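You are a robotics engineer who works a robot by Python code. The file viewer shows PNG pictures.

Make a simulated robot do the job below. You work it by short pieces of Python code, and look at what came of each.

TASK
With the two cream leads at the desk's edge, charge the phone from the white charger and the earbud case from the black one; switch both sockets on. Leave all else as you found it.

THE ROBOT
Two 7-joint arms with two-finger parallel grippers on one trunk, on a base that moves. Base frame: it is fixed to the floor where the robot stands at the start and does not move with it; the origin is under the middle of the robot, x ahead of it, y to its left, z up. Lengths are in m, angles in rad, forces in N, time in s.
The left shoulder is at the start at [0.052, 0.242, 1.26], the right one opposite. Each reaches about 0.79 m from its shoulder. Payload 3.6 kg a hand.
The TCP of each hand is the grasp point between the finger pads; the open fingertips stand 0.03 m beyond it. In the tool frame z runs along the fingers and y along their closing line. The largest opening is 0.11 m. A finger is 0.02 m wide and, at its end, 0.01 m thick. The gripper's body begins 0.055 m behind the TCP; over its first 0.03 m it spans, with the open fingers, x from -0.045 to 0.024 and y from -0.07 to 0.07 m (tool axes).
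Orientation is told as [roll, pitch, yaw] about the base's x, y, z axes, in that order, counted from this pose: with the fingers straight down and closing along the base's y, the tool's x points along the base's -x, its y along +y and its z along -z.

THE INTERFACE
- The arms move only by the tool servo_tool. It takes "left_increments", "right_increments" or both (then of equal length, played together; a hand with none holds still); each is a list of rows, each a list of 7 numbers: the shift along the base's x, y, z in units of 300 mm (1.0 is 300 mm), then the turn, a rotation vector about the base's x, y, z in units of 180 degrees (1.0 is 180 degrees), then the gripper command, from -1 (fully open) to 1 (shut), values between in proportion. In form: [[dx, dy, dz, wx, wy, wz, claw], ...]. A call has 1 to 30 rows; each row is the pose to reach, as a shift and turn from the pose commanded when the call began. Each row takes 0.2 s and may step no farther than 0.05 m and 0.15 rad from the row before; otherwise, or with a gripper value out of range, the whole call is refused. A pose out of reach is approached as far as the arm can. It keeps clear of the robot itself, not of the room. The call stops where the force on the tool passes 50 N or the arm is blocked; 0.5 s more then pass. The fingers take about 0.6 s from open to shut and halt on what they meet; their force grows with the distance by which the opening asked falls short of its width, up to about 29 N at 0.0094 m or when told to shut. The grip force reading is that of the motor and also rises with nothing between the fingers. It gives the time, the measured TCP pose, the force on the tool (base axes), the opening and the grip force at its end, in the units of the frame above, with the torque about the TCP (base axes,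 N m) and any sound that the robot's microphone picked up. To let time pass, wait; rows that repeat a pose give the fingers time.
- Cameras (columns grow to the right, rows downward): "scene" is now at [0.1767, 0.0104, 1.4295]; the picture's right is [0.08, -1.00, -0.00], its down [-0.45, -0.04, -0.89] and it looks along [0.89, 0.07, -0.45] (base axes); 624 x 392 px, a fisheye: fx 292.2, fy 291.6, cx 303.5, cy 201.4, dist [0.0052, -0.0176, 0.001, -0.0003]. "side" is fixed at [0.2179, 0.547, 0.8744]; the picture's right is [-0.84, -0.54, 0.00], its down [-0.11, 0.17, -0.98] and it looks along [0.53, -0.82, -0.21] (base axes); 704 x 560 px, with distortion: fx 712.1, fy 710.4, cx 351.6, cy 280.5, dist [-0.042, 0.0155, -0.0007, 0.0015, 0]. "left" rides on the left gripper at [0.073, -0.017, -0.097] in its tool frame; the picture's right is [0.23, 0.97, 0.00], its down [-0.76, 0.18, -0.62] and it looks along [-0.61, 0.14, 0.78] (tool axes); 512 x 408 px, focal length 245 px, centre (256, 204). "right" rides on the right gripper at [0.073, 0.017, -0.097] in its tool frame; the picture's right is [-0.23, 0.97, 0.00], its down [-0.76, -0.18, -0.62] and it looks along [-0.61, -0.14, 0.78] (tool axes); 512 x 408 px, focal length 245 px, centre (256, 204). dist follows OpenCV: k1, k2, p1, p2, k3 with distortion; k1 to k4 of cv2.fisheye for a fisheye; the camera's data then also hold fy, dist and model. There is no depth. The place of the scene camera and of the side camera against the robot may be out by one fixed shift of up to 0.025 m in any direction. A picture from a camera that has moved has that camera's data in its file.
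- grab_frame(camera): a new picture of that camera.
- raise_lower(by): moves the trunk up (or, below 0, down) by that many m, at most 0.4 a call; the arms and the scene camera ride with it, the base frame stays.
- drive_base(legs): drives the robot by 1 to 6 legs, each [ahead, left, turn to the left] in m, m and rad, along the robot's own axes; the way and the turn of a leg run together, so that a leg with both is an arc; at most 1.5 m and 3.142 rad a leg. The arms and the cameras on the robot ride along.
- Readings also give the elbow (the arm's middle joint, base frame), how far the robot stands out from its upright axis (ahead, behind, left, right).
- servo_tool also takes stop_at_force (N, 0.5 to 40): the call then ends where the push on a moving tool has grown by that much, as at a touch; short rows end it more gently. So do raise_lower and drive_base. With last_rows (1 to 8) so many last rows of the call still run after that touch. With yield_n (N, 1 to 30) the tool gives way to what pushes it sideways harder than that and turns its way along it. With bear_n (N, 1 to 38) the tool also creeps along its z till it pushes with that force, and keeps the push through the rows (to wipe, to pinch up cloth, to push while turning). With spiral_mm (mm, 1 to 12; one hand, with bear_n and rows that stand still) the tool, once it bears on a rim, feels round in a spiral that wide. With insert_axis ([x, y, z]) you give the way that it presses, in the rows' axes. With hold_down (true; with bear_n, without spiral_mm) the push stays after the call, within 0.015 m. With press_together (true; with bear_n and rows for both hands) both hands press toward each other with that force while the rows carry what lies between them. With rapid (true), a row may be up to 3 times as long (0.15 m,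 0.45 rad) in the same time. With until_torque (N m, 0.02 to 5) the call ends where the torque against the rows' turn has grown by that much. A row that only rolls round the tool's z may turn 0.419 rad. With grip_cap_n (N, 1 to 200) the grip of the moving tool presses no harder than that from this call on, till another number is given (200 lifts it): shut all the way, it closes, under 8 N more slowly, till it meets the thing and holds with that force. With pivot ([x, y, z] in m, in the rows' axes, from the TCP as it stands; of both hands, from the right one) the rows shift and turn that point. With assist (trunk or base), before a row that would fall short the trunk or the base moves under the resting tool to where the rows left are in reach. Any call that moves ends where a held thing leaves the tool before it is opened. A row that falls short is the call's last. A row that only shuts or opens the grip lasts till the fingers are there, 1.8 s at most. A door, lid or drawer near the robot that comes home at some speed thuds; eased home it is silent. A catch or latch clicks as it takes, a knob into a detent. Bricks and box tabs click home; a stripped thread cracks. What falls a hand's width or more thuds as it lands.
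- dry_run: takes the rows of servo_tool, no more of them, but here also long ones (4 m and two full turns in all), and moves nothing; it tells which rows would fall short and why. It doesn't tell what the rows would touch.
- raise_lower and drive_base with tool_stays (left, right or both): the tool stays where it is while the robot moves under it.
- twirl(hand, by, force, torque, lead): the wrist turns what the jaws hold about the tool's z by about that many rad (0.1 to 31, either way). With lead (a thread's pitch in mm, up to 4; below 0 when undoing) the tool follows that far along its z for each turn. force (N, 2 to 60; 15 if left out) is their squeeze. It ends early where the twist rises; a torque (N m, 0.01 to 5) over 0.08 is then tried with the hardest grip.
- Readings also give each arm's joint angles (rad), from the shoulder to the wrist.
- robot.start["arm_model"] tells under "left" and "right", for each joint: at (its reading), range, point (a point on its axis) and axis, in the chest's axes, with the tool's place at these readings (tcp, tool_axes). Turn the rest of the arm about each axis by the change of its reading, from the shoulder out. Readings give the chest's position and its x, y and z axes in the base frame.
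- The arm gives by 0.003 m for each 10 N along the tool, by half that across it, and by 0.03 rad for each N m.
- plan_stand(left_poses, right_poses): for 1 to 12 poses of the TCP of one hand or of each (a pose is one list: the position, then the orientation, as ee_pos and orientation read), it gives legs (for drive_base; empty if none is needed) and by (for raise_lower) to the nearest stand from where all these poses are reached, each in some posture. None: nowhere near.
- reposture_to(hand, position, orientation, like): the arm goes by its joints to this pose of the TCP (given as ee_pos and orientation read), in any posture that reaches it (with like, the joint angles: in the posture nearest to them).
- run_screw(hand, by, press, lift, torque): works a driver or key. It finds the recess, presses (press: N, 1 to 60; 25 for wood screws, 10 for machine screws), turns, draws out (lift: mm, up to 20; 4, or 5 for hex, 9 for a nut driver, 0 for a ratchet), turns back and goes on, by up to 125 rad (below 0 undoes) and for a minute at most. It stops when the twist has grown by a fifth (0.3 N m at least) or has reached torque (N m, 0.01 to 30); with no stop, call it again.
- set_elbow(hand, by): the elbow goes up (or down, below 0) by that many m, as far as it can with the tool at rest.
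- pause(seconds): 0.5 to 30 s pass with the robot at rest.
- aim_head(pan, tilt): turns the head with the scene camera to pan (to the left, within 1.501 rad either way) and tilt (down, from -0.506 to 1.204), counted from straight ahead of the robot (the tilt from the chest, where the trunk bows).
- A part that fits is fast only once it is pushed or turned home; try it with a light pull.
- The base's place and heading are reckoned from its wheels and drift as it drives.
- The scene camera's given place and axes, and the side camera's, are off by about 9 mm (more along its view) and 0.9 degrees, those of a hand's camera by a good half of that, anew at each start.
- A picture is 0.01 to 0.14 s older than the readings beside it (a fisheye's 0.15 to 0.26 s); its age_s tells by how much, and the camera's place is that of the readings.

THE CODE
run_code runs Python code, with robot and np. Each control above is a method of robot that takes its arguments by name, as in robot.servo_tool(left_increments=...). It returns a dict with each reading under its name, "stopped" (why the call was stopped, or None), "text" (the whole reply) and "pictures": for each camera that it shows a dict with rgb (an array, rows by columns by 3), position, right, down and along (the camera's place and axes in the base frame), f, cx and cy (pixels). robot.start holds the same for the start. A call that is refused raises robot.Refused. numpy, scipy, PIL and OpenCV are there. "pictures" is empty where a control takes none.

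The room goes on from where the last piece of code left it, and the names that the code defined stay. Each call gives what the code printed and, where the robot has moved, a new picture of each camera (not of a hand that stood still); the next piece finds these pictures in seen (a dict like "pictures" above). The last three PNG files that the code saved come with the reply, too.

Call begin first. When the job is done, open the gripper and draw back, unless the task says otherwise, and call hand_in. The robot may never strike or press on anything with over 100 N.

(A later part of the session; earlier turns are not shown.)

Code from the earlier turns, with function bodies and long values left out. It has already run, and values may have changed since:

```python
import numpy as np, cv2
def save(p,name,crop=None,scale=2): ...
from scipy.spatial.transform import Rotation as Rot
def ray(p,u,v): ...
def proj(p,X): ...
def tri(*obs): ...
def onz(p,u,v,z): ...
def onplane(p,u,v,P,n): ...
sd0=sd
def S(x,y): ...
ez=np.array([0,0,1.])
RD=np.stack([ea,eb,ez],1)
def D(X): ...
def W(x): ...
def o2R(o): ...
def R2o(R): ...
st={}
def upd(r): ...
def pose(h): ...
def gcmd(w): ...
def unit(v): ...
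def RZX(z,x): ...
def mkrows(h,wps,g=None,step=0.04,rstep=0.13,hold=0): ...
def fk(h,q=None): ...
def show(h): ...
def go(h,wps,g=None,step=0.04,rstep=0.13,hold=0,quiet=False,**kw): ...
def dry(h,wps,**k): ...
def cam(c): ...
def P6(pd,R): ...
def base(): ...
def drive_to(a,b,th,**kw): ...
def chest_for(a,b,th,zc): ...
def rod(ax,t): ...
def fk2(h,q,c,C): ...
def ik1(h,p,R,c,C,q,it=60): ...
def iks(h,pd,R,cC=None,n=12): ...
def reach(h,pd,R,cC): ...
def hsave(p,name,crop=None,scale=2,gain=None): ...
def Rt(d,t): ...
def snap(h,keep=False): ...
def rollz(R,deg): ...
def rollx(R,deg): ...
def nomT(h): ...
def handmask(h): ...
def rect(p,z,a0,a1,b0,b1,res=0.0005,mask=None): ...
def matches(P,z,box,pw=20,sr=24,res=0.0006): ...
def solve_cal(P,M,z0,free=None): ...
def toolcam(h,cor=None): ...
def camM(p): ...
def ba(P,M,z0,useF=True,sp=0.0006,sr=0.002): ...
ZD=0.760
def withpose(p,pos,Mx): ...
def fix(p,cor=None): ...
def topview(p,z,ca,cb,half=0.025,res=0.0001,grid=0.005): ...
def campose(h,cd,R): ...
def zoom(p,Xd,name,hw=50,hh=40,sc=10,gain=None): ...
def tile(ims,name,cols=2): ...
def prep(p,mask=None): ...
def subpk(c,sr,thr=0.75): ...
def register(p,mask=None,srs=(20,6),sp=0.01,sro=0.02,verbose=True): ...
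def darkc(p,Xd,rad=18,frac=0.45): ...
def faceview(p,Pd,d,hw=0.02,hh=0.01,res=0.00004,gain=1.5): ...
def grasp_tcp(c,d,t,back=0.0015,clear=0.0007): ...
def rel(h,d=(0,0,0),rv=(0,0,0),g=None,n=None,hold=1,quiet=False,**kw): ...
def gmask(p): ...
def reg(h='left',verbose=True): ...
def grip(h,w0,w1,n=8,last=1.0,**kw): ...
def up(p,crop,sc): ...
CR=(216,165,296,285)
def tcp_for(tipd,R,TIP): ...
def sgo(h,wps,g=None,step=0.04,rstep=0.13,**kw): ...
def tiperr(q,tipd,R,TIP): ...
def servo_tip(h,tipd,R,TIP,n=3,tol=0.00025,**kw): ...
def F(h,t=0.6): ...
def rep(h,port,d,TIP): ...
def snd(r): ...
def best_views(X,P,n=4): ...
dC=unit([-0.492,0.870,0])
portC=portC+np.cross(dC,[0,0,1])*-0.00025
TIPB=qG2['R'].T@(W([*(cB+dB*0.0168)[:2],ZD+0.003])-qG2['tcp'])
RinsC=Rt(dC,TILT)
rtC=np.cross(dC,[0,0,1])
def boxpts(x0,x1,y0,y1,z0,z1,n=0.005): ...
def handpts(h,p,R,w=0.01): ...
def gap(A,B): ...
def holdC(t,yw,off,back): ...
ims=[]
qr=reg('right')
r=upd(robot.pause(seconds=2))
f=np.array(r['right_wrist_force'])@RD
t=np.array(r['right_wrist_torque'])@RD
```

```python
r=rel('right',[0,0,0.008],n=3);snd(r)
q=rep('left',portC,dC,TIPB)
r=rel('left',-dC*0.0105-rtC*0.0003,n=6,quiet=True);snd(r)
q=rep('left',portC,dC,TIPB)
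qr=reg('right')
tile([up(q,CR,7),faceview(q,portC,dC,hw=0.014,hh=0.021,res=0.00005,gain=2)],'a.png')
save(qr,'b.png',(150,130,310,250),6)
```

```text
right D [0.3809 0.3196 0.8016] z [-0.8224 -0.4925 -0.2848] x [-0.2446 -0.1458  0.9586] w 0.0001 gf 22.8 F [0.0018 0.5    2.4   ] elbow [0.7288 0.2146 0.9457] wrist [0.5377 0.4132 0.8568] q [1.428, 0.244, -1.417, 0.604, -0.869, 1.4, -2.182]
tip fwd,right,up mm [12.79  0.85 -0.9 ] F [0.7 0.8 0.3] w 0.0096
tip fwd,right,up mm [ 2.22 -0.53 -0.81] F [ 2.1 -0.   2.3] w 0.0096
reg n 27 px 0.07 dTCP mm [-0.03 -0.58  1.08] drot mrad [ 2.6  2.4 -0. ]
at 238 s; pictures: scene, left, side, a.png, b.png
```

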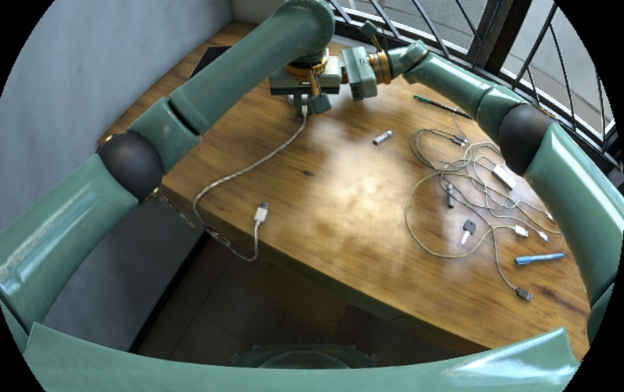

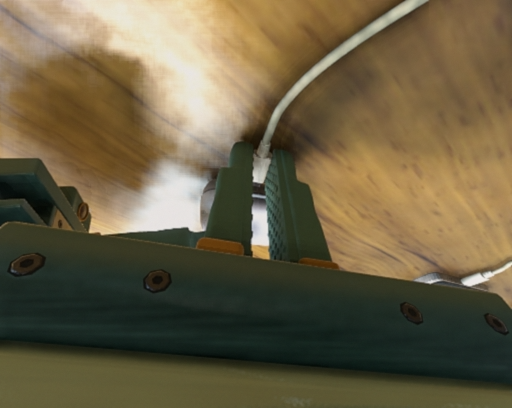

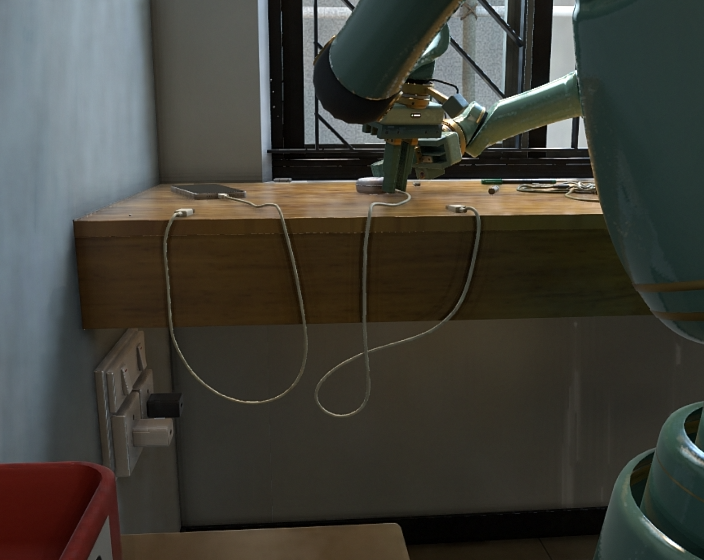

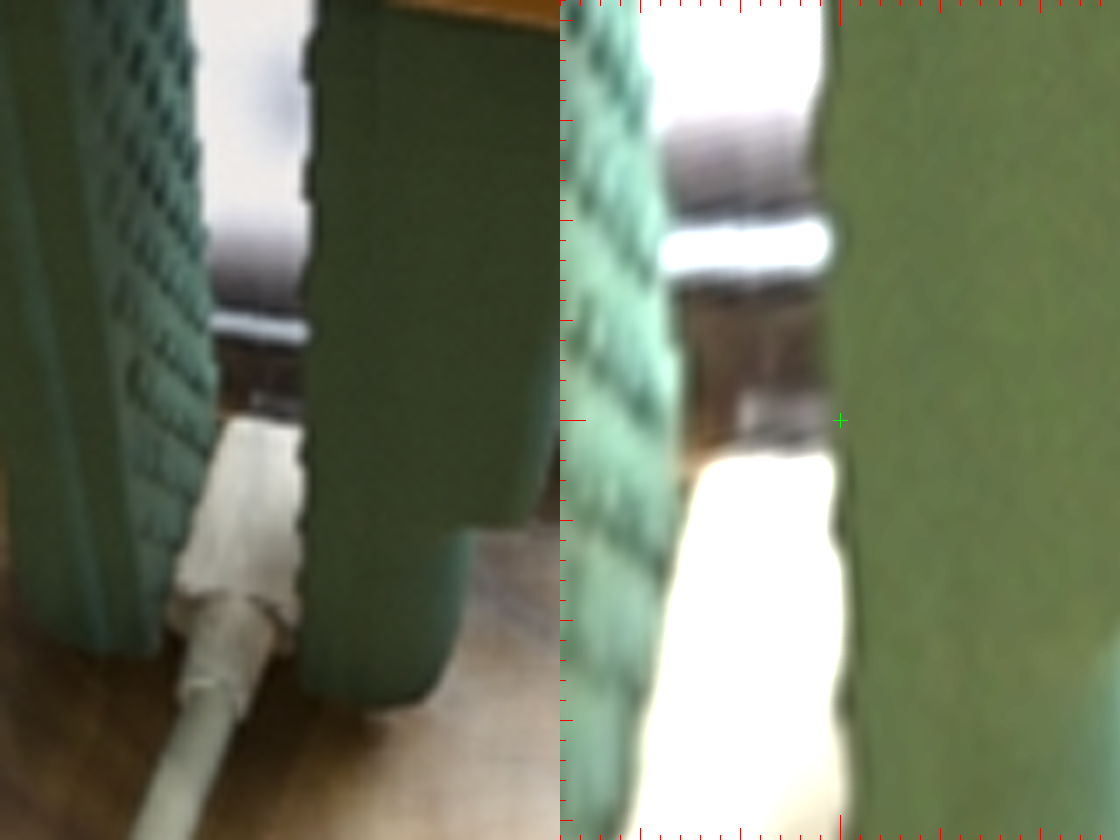

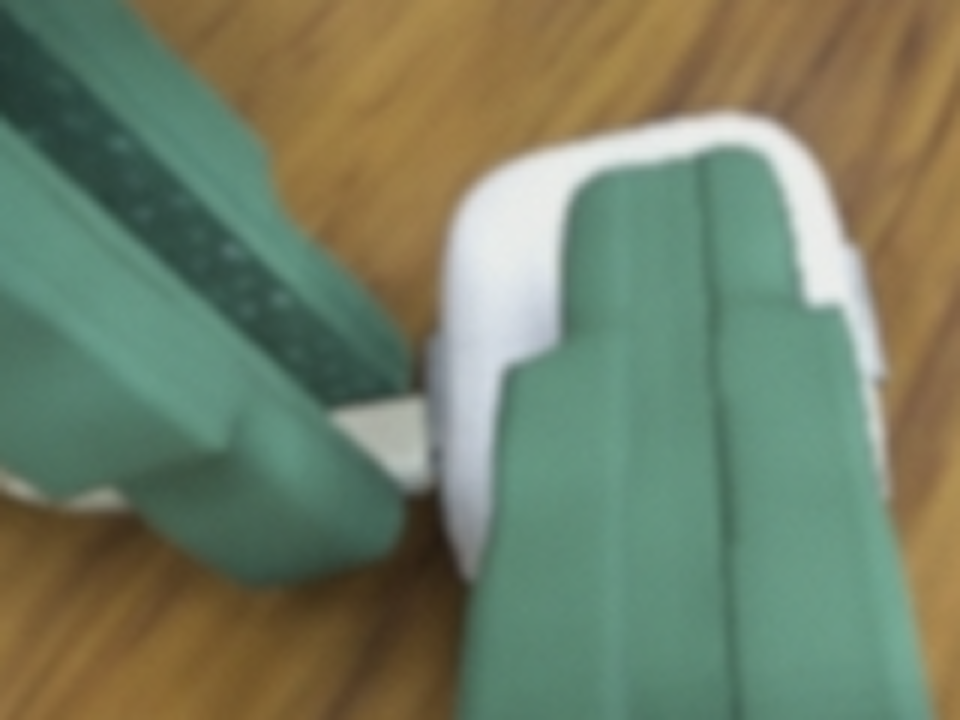

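```python
r=rel('right',[0,0,0],n=12,hold=0,bear_n=26,insert_axis=[0,0,-1],hold_down=True);snd(r)
r=rel('left',dC*0.001+[0,0,0.0003],n=1,quiet=True)
q=rep('left',portC,dC,TIPB)
r=rel('left',dC*0.007,n=1,hold=0);snd(r);print('R',np.array(st['right_wrist_force'])@RD)
q=rep('left',portC,dC,TIPB)
qr=reg('right')
tile([up(q,CR,7),faceview(q,portC,dC,hw=0.014,hh=0.021,res=0.00005,gain=2)],'a.png')
save(qr,'b.png',(150,130,310,250),6)
```

```text
right D [0.3806 0.3195 0.7998] z [-0.8273 -0.4995 -0.2569] x [-0.2187 -0.1348  0.9664] w 0.0001 gf 22.8 F [ 1.4379 -0.5852 25.6   ] elbow [0.7171 0.2082 0.9443] wrist [0.5371 0.4131 0.8503] q [1.419, 0.204, -1.408, 0.517, -0.862, 1.461, -2.25]
tip fwd,right,up mm [ 1.06 -0.69 -0.7 ] F [-2.8  0.3 -2.6] w 0.0096
left D [0.3806 0.2625 0.794 ] z [-0.1005  0.1781 -0.9789] x [ 0.481  -0.8525 -0.2045] w 0.0096 gf 25.8 F [ 2.2   -5.548 -2.9  ] elbow [ 0.3022 -0.0318  0.9137] wrist [0.4004 0.2276 0.9817] q [1.26, -0.047, -0.922, 1.211, 1.346, -2.178, 1.662]
R [ 0.1029  0.7996 24.3   ]
tip fwd,right,up mm [ 7.16  1.05 -0.42] F [-5.8 -1.1 -2.8] w 0.0096
reg n 25 px 0.1 dTCP mm [0.51 0.57 1.91] drot mrad [ 1.8  3.4 -1.3]
at 243 s; pictures: scene, left, side, a.png, b.png
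```

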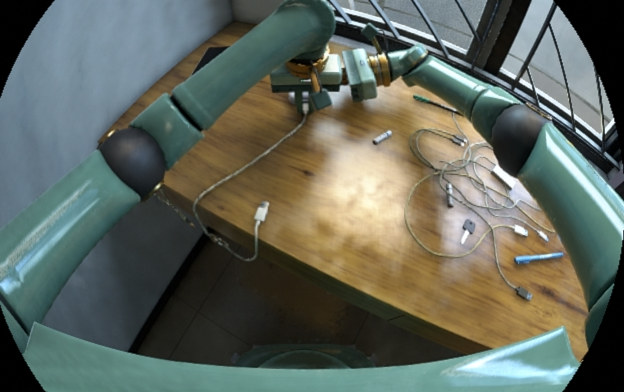

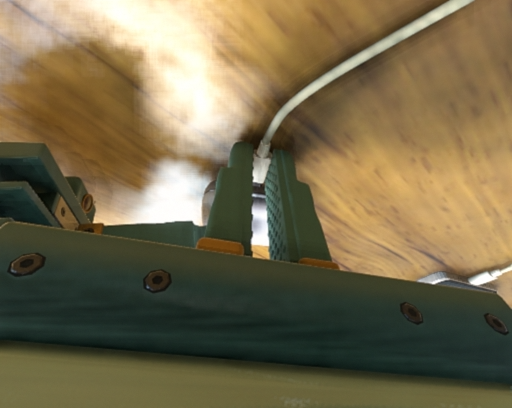

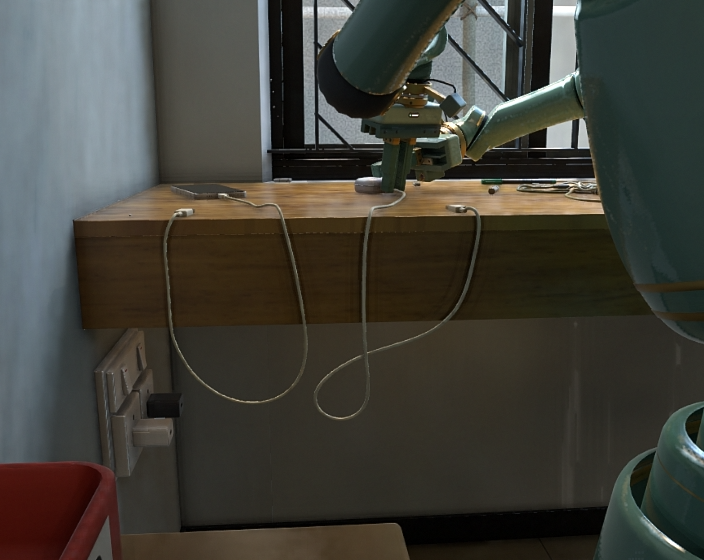

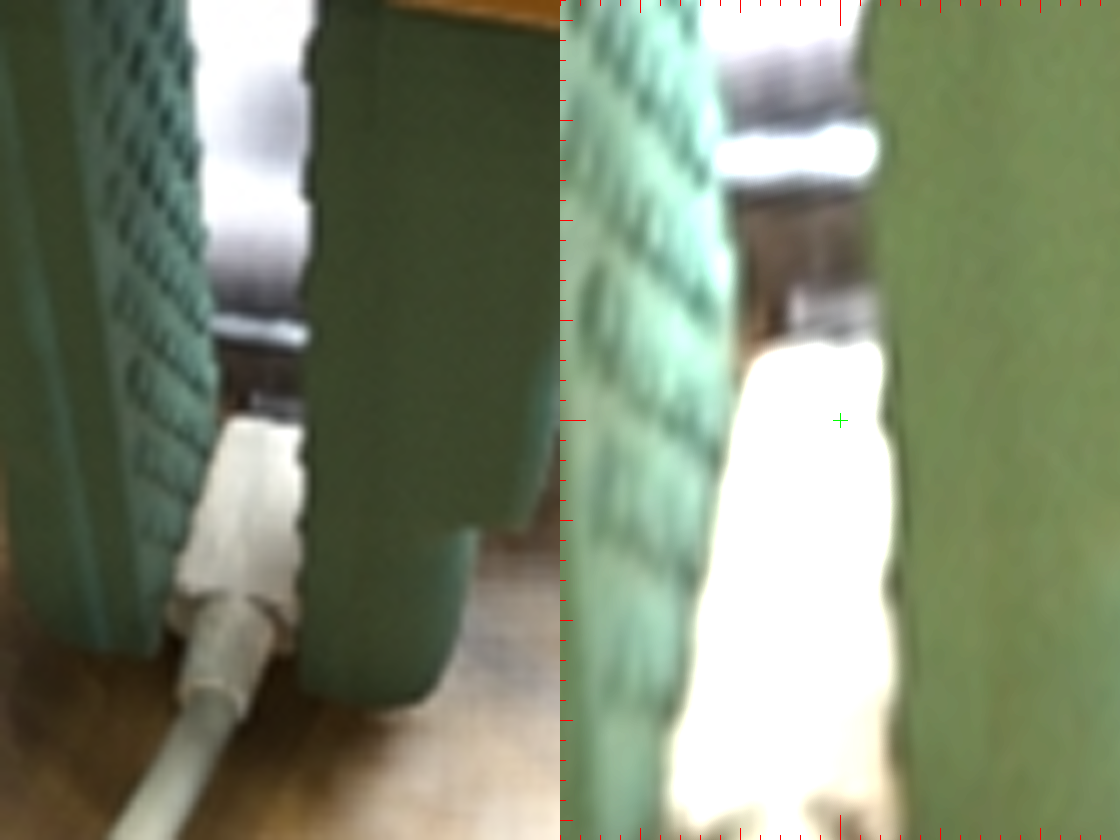

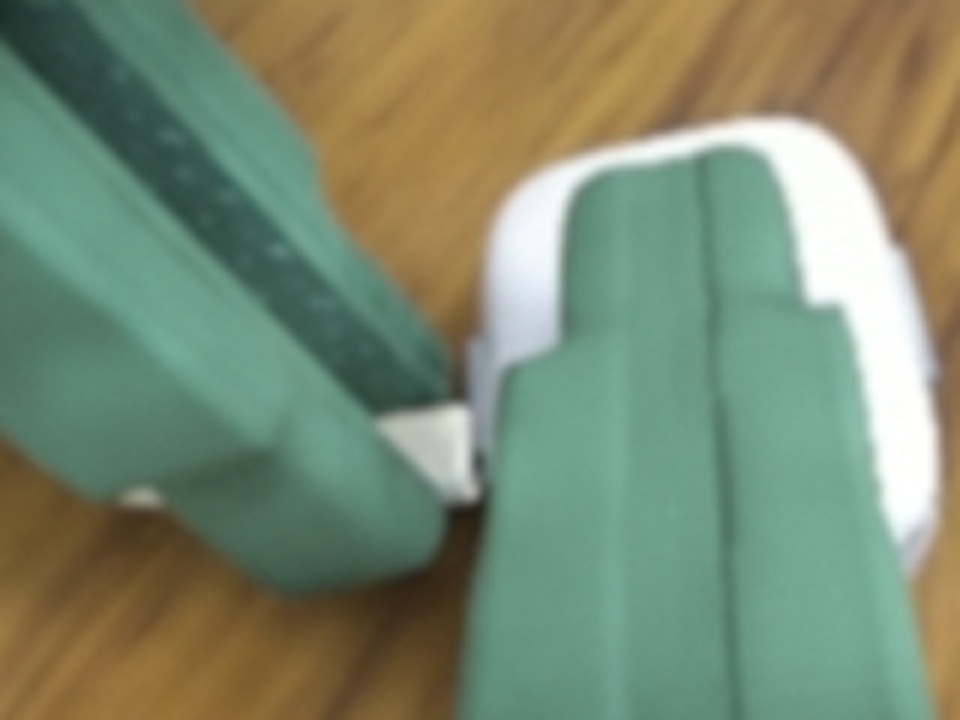

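```python
r=rel('right',[0,0,0.03],n=5);snd(r)
cCn=(np.array(st['chest position']),np.array(st['chest axes']).T)
ccase=np.array([0.3585,0.2985,0])
def stopC(t,yw,draw,gapm=0.003):
    c2_=ccase+dC*(0.0245-draw+gapm+0.0095)-0.006*rtC
    R_=RZX(unit(-rtC+yw*dC)*np.sin(np.radians(t))+[0,0,-np.cos(np.radians(t))],[0,0,1]);return W([c2_[0],c2_[1],ZD+0.002])-R_@np.array([-0.0095,0,0.0295]),R_
for a_ in [(58,-0.2,0.03),(60,-0.2,0.03),(60,-0.15,0.025),(55,-0.15,0.025),(50,-0.15,0.025),(60,-0.15,0.035)]:
    p_,R_=stopC(*a_);B=handpts('right',p_,R_,0);A=handpts('left',tcp_for(portC+dC*(0.011-a_[2]),RinsC,TIPB),RinsC)
    print(a_,gap(A[:-600],B[:-600]),round(B[:-600,2].min(),4),reach('right',D(p_),R_,cCn))
print(reach('right',D(pose('right')[0]),pose('right')[1],cCn))
```

```text
right D [0.3818 0.3193 0.818 ] z [-0.8201 -0.4936 -0.2896] x [-0.2491 -0.1478  0.9572] w 0.0001 gf 22.9 F [0.3617 0.4787 0.    ] elbow [0.7379 0.222  0.9544] wrist [0.5388 0.4136 0.873 ] q [1.445, 0.29, -1.408, 0.696, -0.874, 1.356, -2.112]
(58, -0.2, 0.03) (0.0121, array([0.4492, 0.295 , 0.8458])) 0.7767 0.612
(60, -0.2, 0.03) (0.0158, array([0.4514, 0.2968, 0.8433])) 0.7735 0.614
(60, -0.15, 0.025) (0.0138, array([0.4486, 0.2963, 0.8433])) 0.7735 0.61
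(55, -0.15, 0.025) (0.0046, array([0.446 , 0.2943, 0.8522])) 0.7814 0.605
(50, -0.15, 0.025) (0.0013, array([0.4426, 0.2916, 0.8613])) 0.7891 0.601
(60, -0.15, 0.035) (0.0138, array([0.4535, 0.2876, 0.8433])) 0.7735 0.601
0.584
at 244 s; pictures: scene, right, left, side
```

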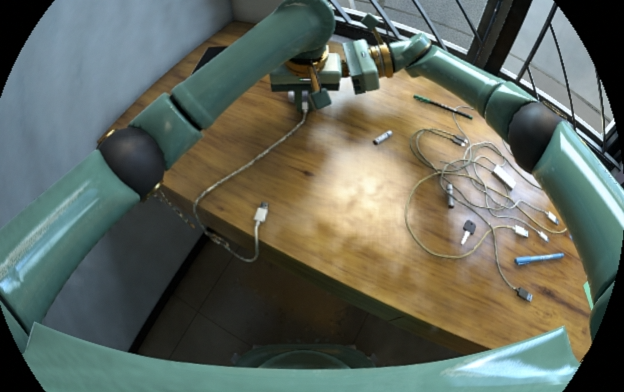

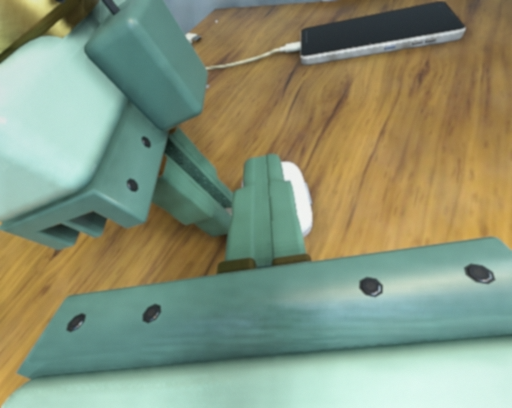

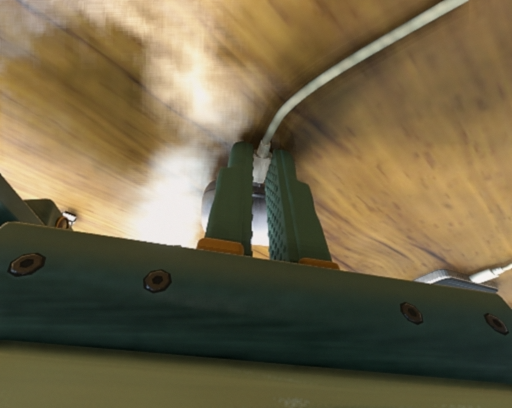

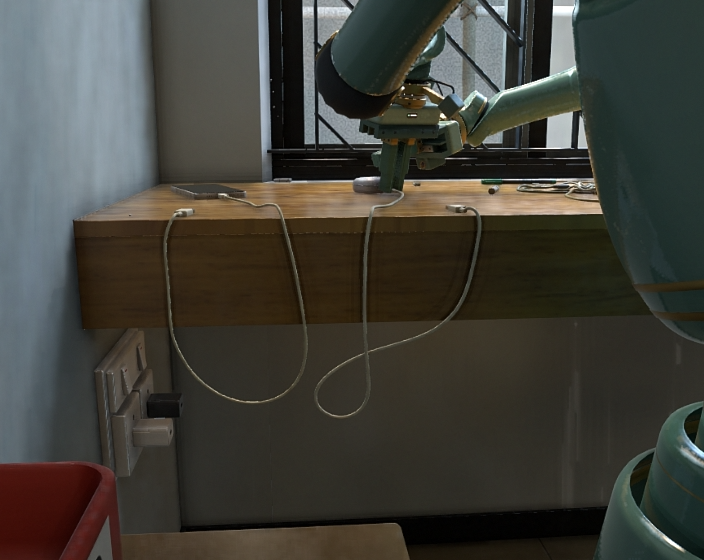

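```python
r=rel('left',-dC*0.029,n=10,quiet=True);snd(r)
q=rep('left',portC,dC,TIPB)
r=upd(robot.drive_base(legs=[[0.,0.,0.12]],tool_stays='both'));print(r['stopped']);base();snd(r)
q=rep('left',portC,dC,TIPB);show('left')
qr=reg('right');show('right')
tile([up(q,CR,7),topview(qr,ZD+0.015,0.365,0.285,half=0.06,res=0.00014)],'a.png')
```

```text
tip fwd,right,up mm [-18.53   0.15  -0.49] F [ 1.3 -0.6  2. ] w 0.0096
None
base D [ 0.6653 -0.2735] head [-0.5849  0.8111] th -0.299 out [0.701, 0.304, 0.304, 0.449] chest [ 0.6083 -0.1977  1.0739]
tip fwd,right,up mm [-19.07  -0.26  -0.76] F [-0.1  0.4  1.8] w 0.0096
left D [0.3931 0.2395 0.7943] z [-0.1132  0.1844 -0.9763] x [ 0.4798 -0.8503 -0.2163] w 0.0096 gf 26.5 F [0.3404 0.1188 1.8   ] elbow [ 0.3133 -0.0621  0.9173] wrist [0.4138 0.2024 0.98  ] q [1.262, -0.185, -0.99, 1.169, 1.311, -2.162, 1.655]
reg n 27 px 0.1 dTCP mm [0.93 0.31 1.82] drot mrad [ 2.4  1.8 -2.3]
right D [0.3809 0.3193 0.8161] z [-0.8143 -0.5015 -0.2924] x [-0.2508 -0.1505  0.9563] w 0.0001 gf 22.5 F [ 0.757  -0.8227  0.4   ] elbow [0.7633 0.2435 0.9516] wrist [0.5365 0.4123 0.8731] q [1.384, 0.552, -1.356, 0.969, -0.85, 1.232, -2.023]
at 250 s; pictures: scene, left, side, a.png
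```

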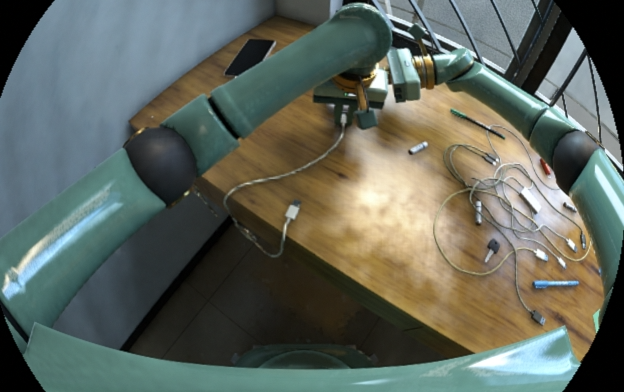

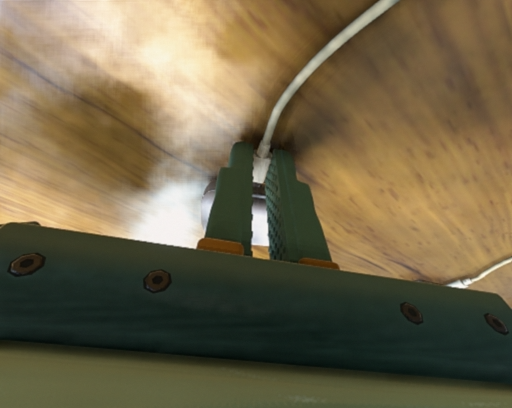

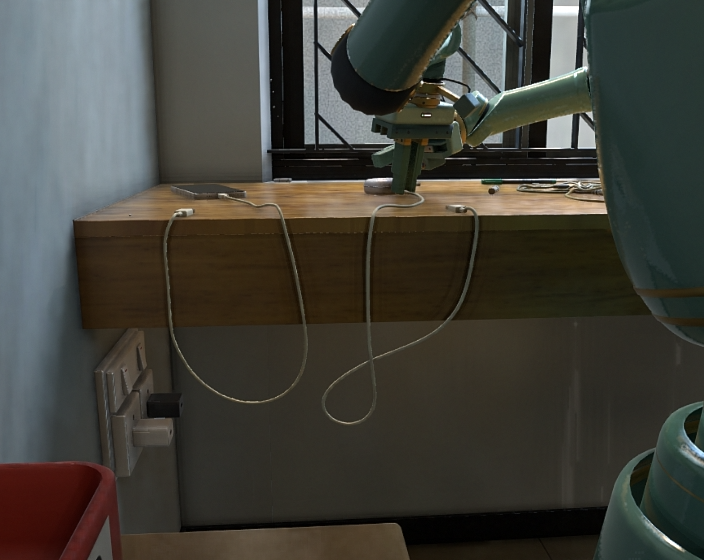

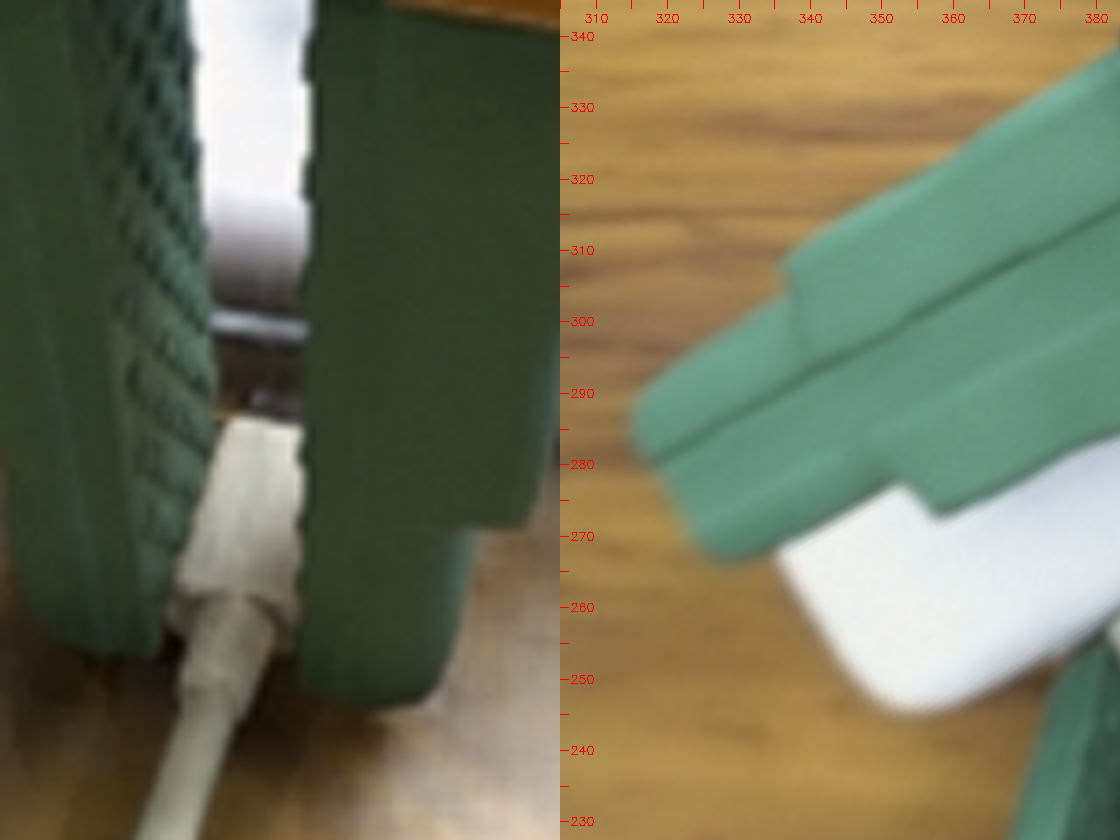

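```python
cCn=(np.array(st['chest position']),np.array(st['chest axes']).T)
p_,R_=stopC(60,-0.18,0.0213,0.005);print(D(p_),reach('right',D(p_),R_,cCn))
sgo('right',[(p_+[0,0,0.035],R_)],hold=2,step=0.02)
qr=reg('right');print((qr['tcp']-p_)@RD*1000)
rel('right',(p_+[0,0,0.0015]-qr['tcp'])@RD,n=10,stop_at_force=3)
qr=reg('right');print((qr['tcp']-p_)@RD*1000)
save(qr,'b.png',(150,130,310,250),6)
```

```text
[0.3606 0.3242 0.785 ] 0.594
right D [0.361  0.3229 0.8212] z [-0.6672 -0.5551 -0.4967] x [-0.3829 -0.3164  0.8679] w 0.0001 gf 22.3 F [ 0.3368 -0.8812 -0.3   ] elbow [0.7025 0.2487 0.9866] wrist [0.4884 0.4268 0.9157] q [1.553, 0.393, -1.513, 0.738, -1.026, 1.438, -2.054]
reg n 33 px 0.12 dTCP mm [0.23 0.17 1.04] drot mrad [ 3.2  2.1 -1.1]
[ 0.8493  0.0424 37.5679]
right D [0.359  0.3228 0.785 ] z [-0.6691 -0.5528 -0.4967] x [-0.3829 -0.3164  0.8679] w 0.0001 gf 22.9 F [-0.3404 -0.1188  0.    ] elbow [0.6793 0.2362 0.9699] wrist [0.4874 0.4277 0.8804] q [1.501, 0.311, -1.515, 0.569, -1.031, 1.491, -2.175]
reg n 40 px 0.1 dTCP mm [0.33 0.78 1.72] drot mrad [ 2.1  2.1 -0. ]
[-0.5659  0.5523  2.286 ]
at 253 s; pictures: scene, right, side, b.png
```

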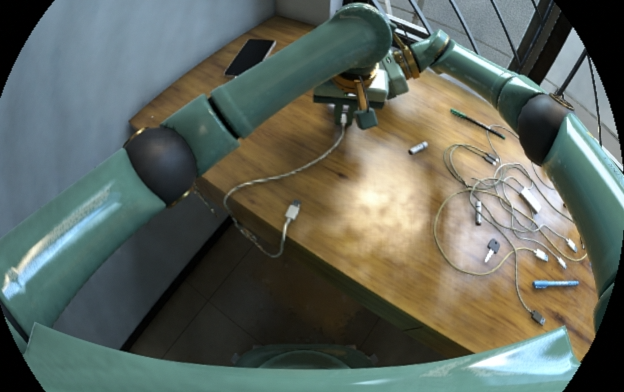

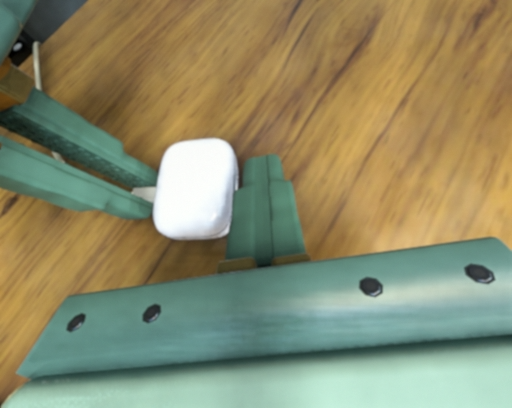

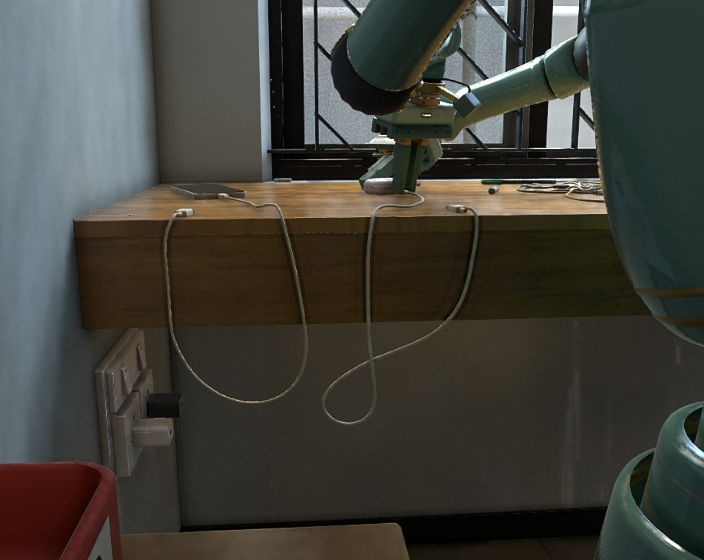

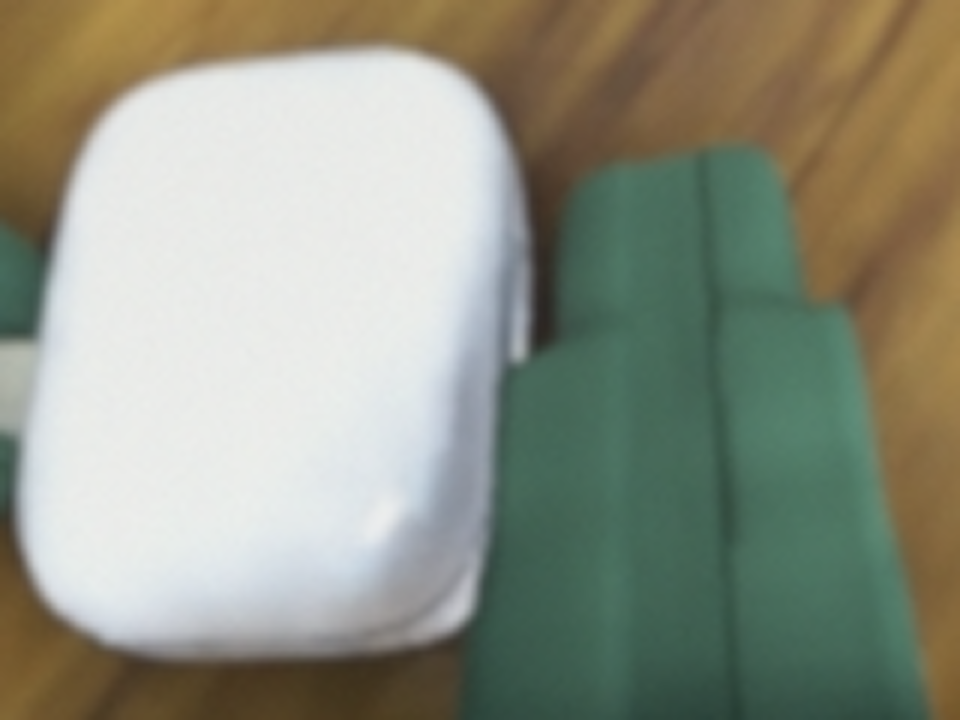

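```python
rel('left',[0,0,0.0004],quiet=True)
ims=[];snapped=False
for i in range(16):
    r=rel('left',dC*0.0013,n=2,quiet=True);snd(r);snapped|=('heard' in r)
    q=rep('left',portC,dC,TIPB);fr=np.array(st['right_wrist_force'])@RD;print('   R',round(fr@dC,1),round(fr@rtC,1),round(fr[2],1))
    ims.append(up(q,(236,200,276,240),6))
    if np.array(st['left_wrist_force'])@RD@dC<-14.5: break
tile(ims,'a.png',4)
qr=reg('right');save(qr,'b.png',(150,130,310,250),6)
```

```text
tip fwd,right,up mm [-18.59   0.22   0.52] F [-0.2 -0.6 -0.2] w 0.0096
   R 0.2 0.0 0.6
tip fwd,right,up mm [-17.14   0.22   0.64] F [ 0.  -0.4  0.3] w 0.0096
   R -0.3 0.7 -0.4
tip fwd,right,up mm [-15.6    0.11   0.46] F [-0.4 -0.5 -0.6] w 0.0096
   R 0.6 -0.6 0.0
tip fwd,right,up mm [-14.92   0.18   0.56] F [-0.3  0.3 -0.5] w 0.0096
   R -0.8 -0.4 -0.1
tip fwd,right,up mm [-13.09   0.12   0.72] F [ 0.2 -0.5 -0.8] w 0.0096
   R -0.2 0.1 -0.1
tip fwd,right,up mm [-12.63   0.22   0.76] F [-0.4  0.2 -0.6] w 0.0096
   R 0.5 0.4 -0.7
tip fwd,right,up mm [-11.54  -0.04   0.47] F [-2.4 -1.2 -0.5] w 0.0096
   R 2.8 0.3 0.9
tip fwd,right,up mm [-10.08  -0.35  -0.11] F [-4.9 -1.2 -2. ] w 0.0096
   R 5.0 0.5 1.2
tip fwd,right,up mm [-9.99  0.06 -0.2 ] F [-5.5 -1.4 -1.8] w 0.0096
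   R 4.8 0.5 1.4
tip fwd,right,up mm [-8.53  0.35 -0.29] F [-7.5 -0.9 -2. ] w 0.0096
   R 7.0 0.7 2.0
tip fwd,right,up mm [-7.71  0.62 -0.43] F [-10.9  -1.4  -2.9] w 0.0096
   R 8.6 0.2 2.6
tip fwd,right,up mm [-6.81  0.95 -0.44] F [-10.4   0.1  -1.7] w 0.0096
   R 10.9 0.2 3.6
tip fwd,right,up mm [-6.64  0.78 -0.2 ] F [-11.4   1.3  -2.8] w 0.0096
   R 11.9 -0.0 3.7
tip fwd,right,up mm [-6.28  1.06 -0.02] F [-13.9   0.   -2.6] w 0.0096
   R 13.7 0.1 3.5
tip fwd,right,up mm [-5.48  0.92 -0.28] F [-15.7   0.6  -0.3] w 0.0096
   R 15.5 -1.0 3.9
reg n 38 px 0.1 dTCP mm [1.36 0.47 1.3 ] drot mrad [2.8 1.8 0.2]
at 275 s; pictures: scene, right, left, side, a.png, b.png
```

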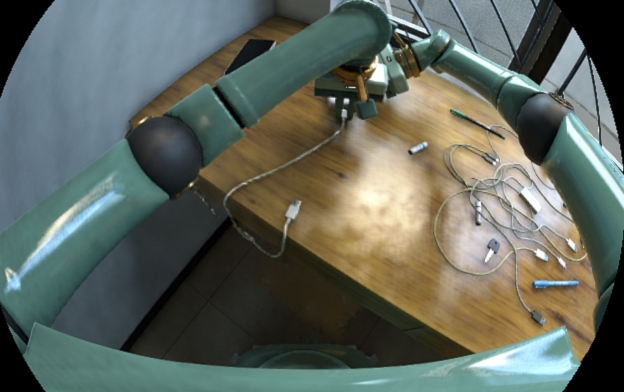

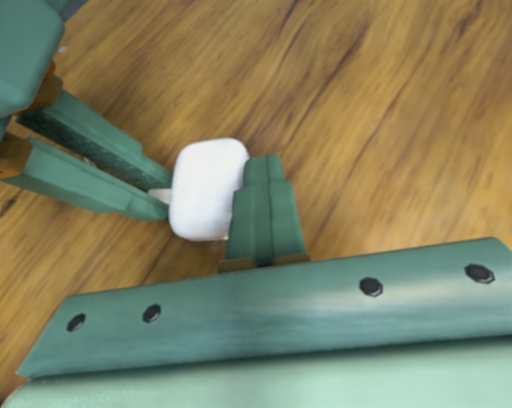

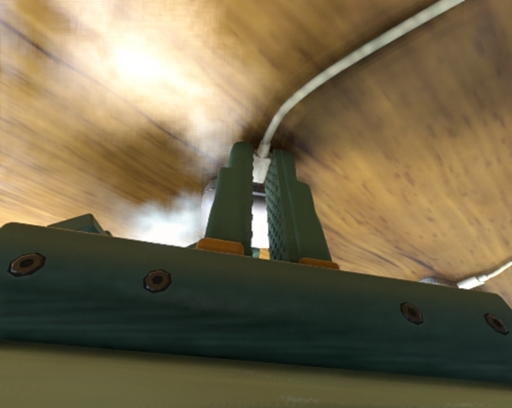

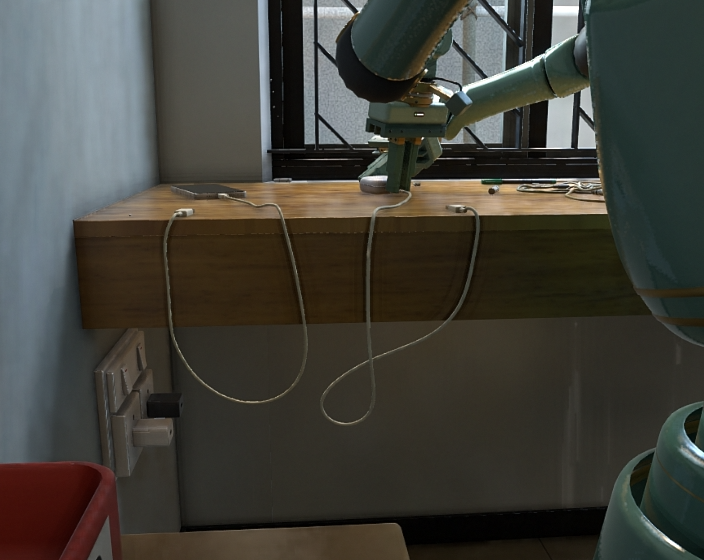

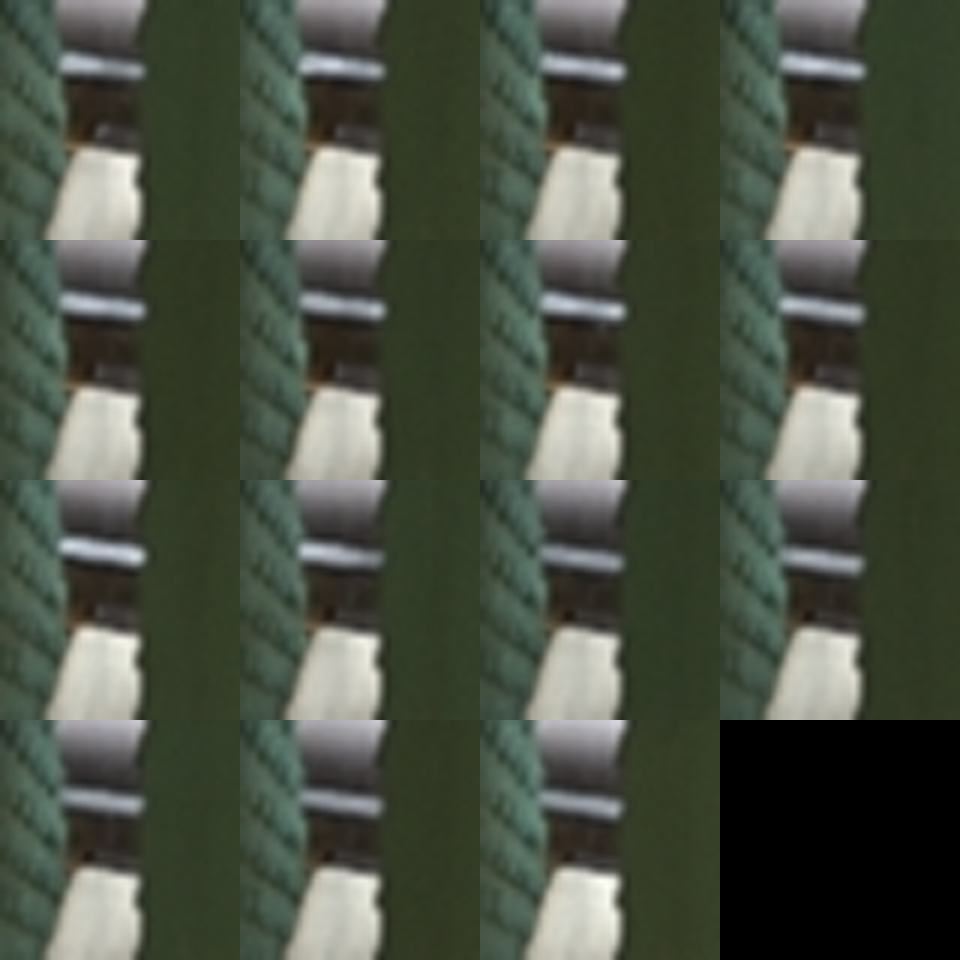

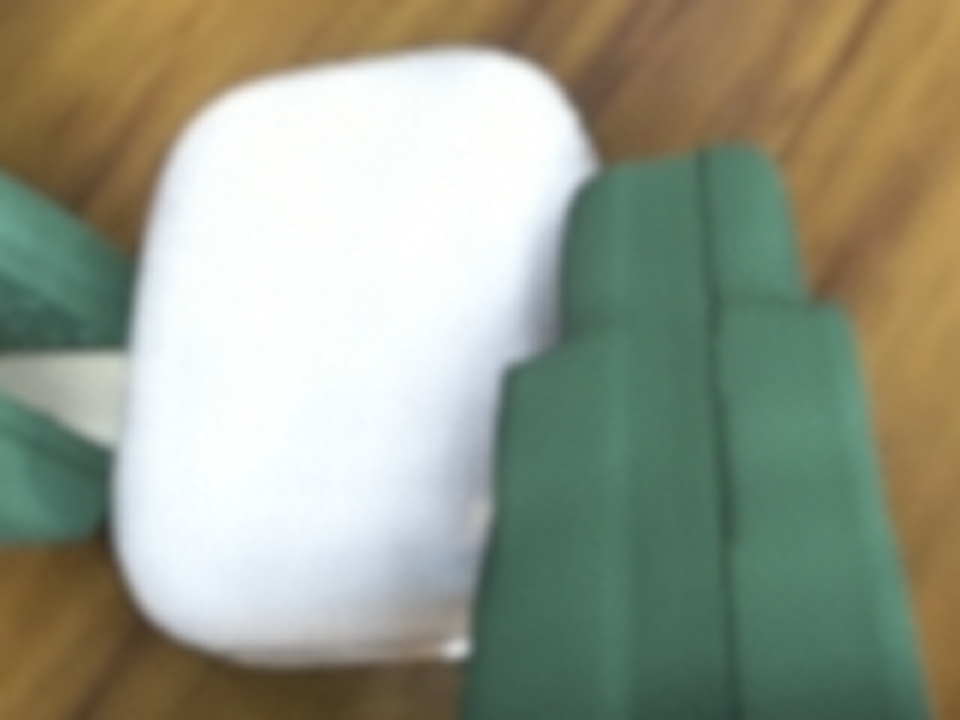

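```python
r=upd(robot.pause(seconds=1.5))
B3=np.stack([dC,rtC,ez],1)
for h in('left','right'):
    print(h,'F',np.array(r[h+'_wrist_force'])@RD@B3,'T',np.array(r[h+'_wrist_torque'])@RD@B3)
print('L tcp->tip',(q['R']@TIPB)@RD@B3,'rot err',tiperr(q,portC,RinsC,TIPB)[1]@B3)
print('R tcp rel tip',(qr['tcp']-q['tcp']-q['R']@TIPB)@RD@B3)
sdn=cam('side')
tile([cv2.resize(p['rgb'][150:210,340:430],None,fx=10,fy=10,interpolation=cv2.INTER_CUBIC) for p in (sd0,sdn)],'a.png',1)
```

```text
left F [-15.3476   0.5492  -0.1   ] T [ 0.0009 -0.4254 -0.04  ]
right F [14.7297 -0.7173  3.2   ] T [ 0.108   0.0731 -0.21  ]
L tcp->tip [ 0.0247 -0.     -0.0294] rot err [-0.0002  0.0134  0.0024]
R tcp rel tip [0.0556 0.0139 0.024 ]
at 276 s; pictures: scene, side, a.png
```

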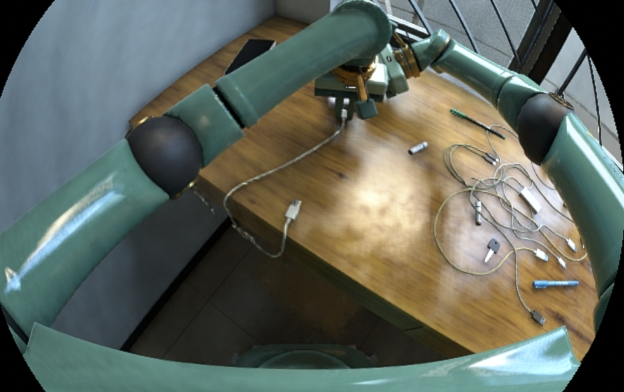

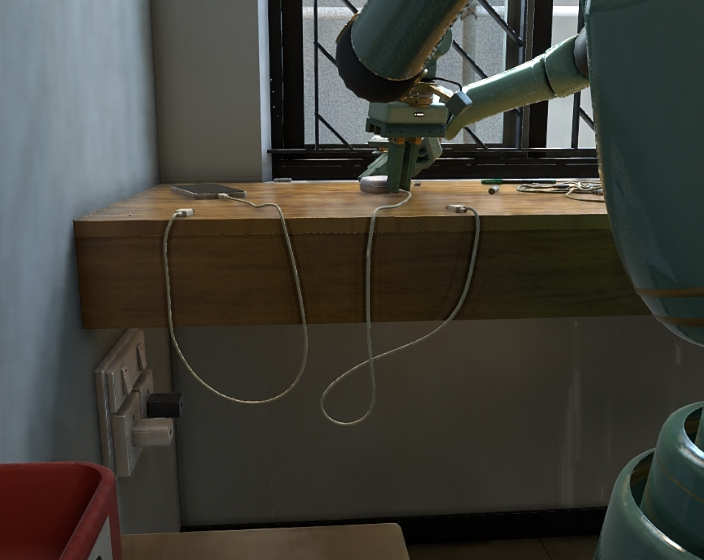

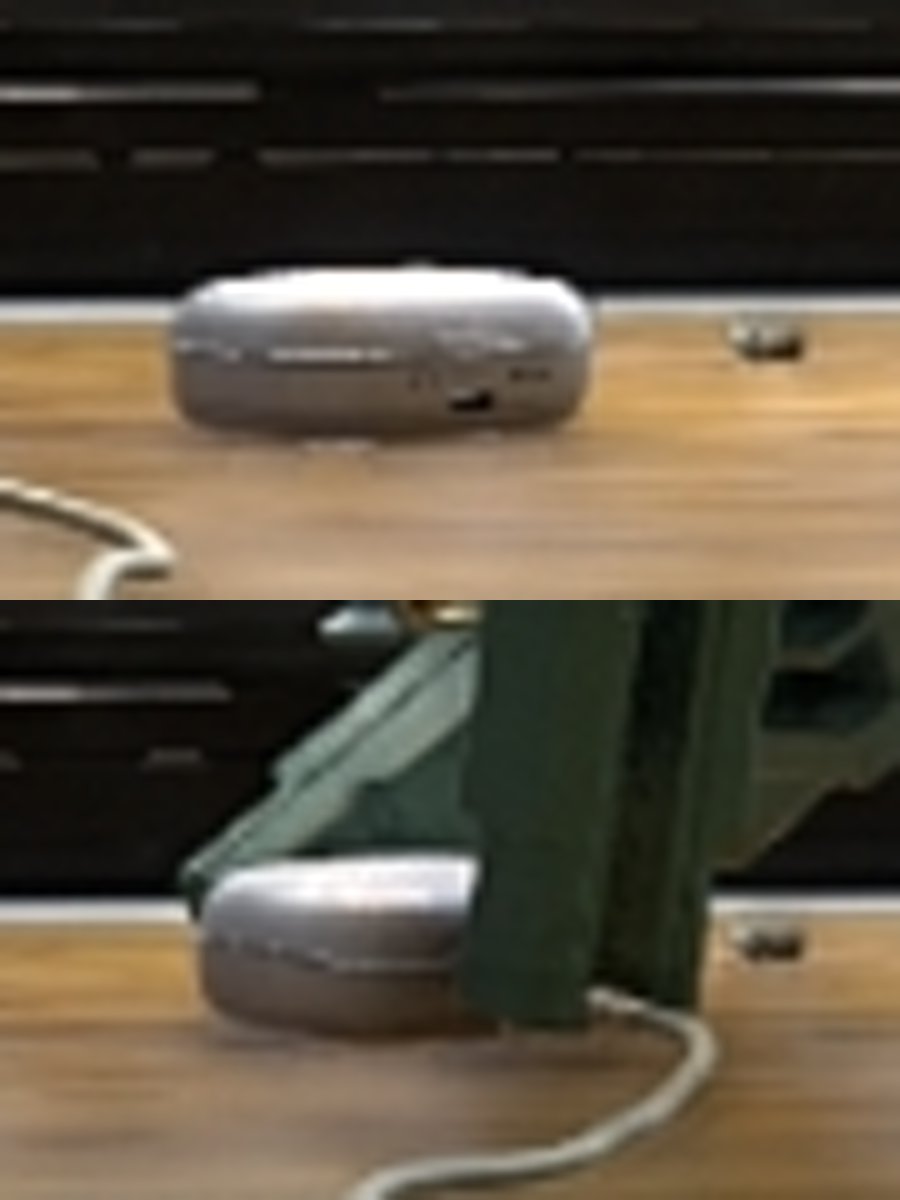

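```python
r=rel('left',-dC*0.012,n=6,quiet=True);snd(r)
q=rep('left',portC,dC,TIPB);tile([up(q,CR,7)],'a.png',1)
qr=reg('right');print('y tool',qr['R'][:,1]@RD@B3)
lip=D(qr['tcp'])*0+portC+dC*(-0.012-0.0023+0.0505);lip[2]=ZD+0.015
print('lip in present tool frame',qr['R'].T@(W(lip)-qr['tcp']))
def stopC2(t,yw,lean,lipd,zt=0.021,xt=0.0):
    R_=RZX(unit(-rtC+yw*dC)*np.sin(np.radians(t))+[0,0,-np.cos(np.radians(t))],[0,0,1])
    R_=Rot.from_rotvec(RD@rtC*np.radians(lean)).as_matrix()@R_
    sy=-np.sign(R_[:,1]@RD@dC)
    return W(lipd)-R_@np.array([xt,sy*0.0095,zt]),R_
cCn=(np.array(st['chest position']),np.array(st['chest axes']).T)
A=handpts('left',tcp_for(portC+dC*(-0.012+0.007),RinsC,TIPB),RinsC)
for a_ in [(60,-0.18,0),(56,-0.2,15),(52,-0.2,15),(56,-0.25,15),(56,-0.3,20),(52,-0.35,20),(60,-0.25,15)]:
    p_,R_=stopC2(*a_,lip);B=handpts('right',p_,R_,0)
    print(a_,gap(A[:-600],B[:-600]),'low body',round(B[:-600,2].min(),4),'low tip',round((p_+R_@np.array([-0.0095,0,0.0295]))[2]-0.008*abs(R_[2,1]),4),reach('right',D(p_),R_,cCn),'n',(R_[:,1]@RD@B3).round(2))
```

```text
tip fwd,right,up mm [-12.77   0.53   0.61] F [ 0.8  0.2 -0.7] w 0.0096
reg n 38 px 0.1 dTCP mm [1.42 0.19 1.92] drot mrad [2.5 0.8 1.4]
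y tool [ 0.9845 -0.1754  0.0025]
lip in present tool frame [-0.0029 -0.0075  0.0191]
(60, -0.18, 0) (0.0156, array([0.4433, 0.3054, 0.8413])) low body 0.774 low tip 0.7625 0.596 n [ 0.98 -0.18 -0.  ]
(56, -0.2, 15) (0.0132, array([0.4362, 0.3211, 0.8488])) low body 0.7691 low tip 0.7631 0.562 n [ 0.95 -0.2   0.25]
(52, -0.2, 15) (0.006, array([0.4325, 0.3163, 0.8533])) low body 0.775 low tip 0.7631 0.555 n [ 0.95 -0.2   0.25]
(56, -0.25, 15) (0.0139, array([0.4356, 0.3236, 0.8495])) low body 0.7704 low tip 0.7631 0.569 n [ 0.94 -0.24  0.25]
(56, -0.3, 20) (0.0056, array([0.3973, 0.2873, 0.9159])) low body 0.7687 low tip 0.7635 0.564 n [ 0.9  -0.29  0.33]
(52, -0.35, 20) (0.0033, array([0.3897, 0.28  , 0.9167])) low body 0.776 low tip 0.7634 0.562 n [ 0.89 -0.33  0.32]
(60, -0.25, 15) (0.019, array([0.3992, 0.3047, 0.9169])) low body 0.7644 low tip 0.7632 0.577 n [ 0.94 -0.24  0.25]
at 278 s; pictures: scene, right, left, side, a.png
```

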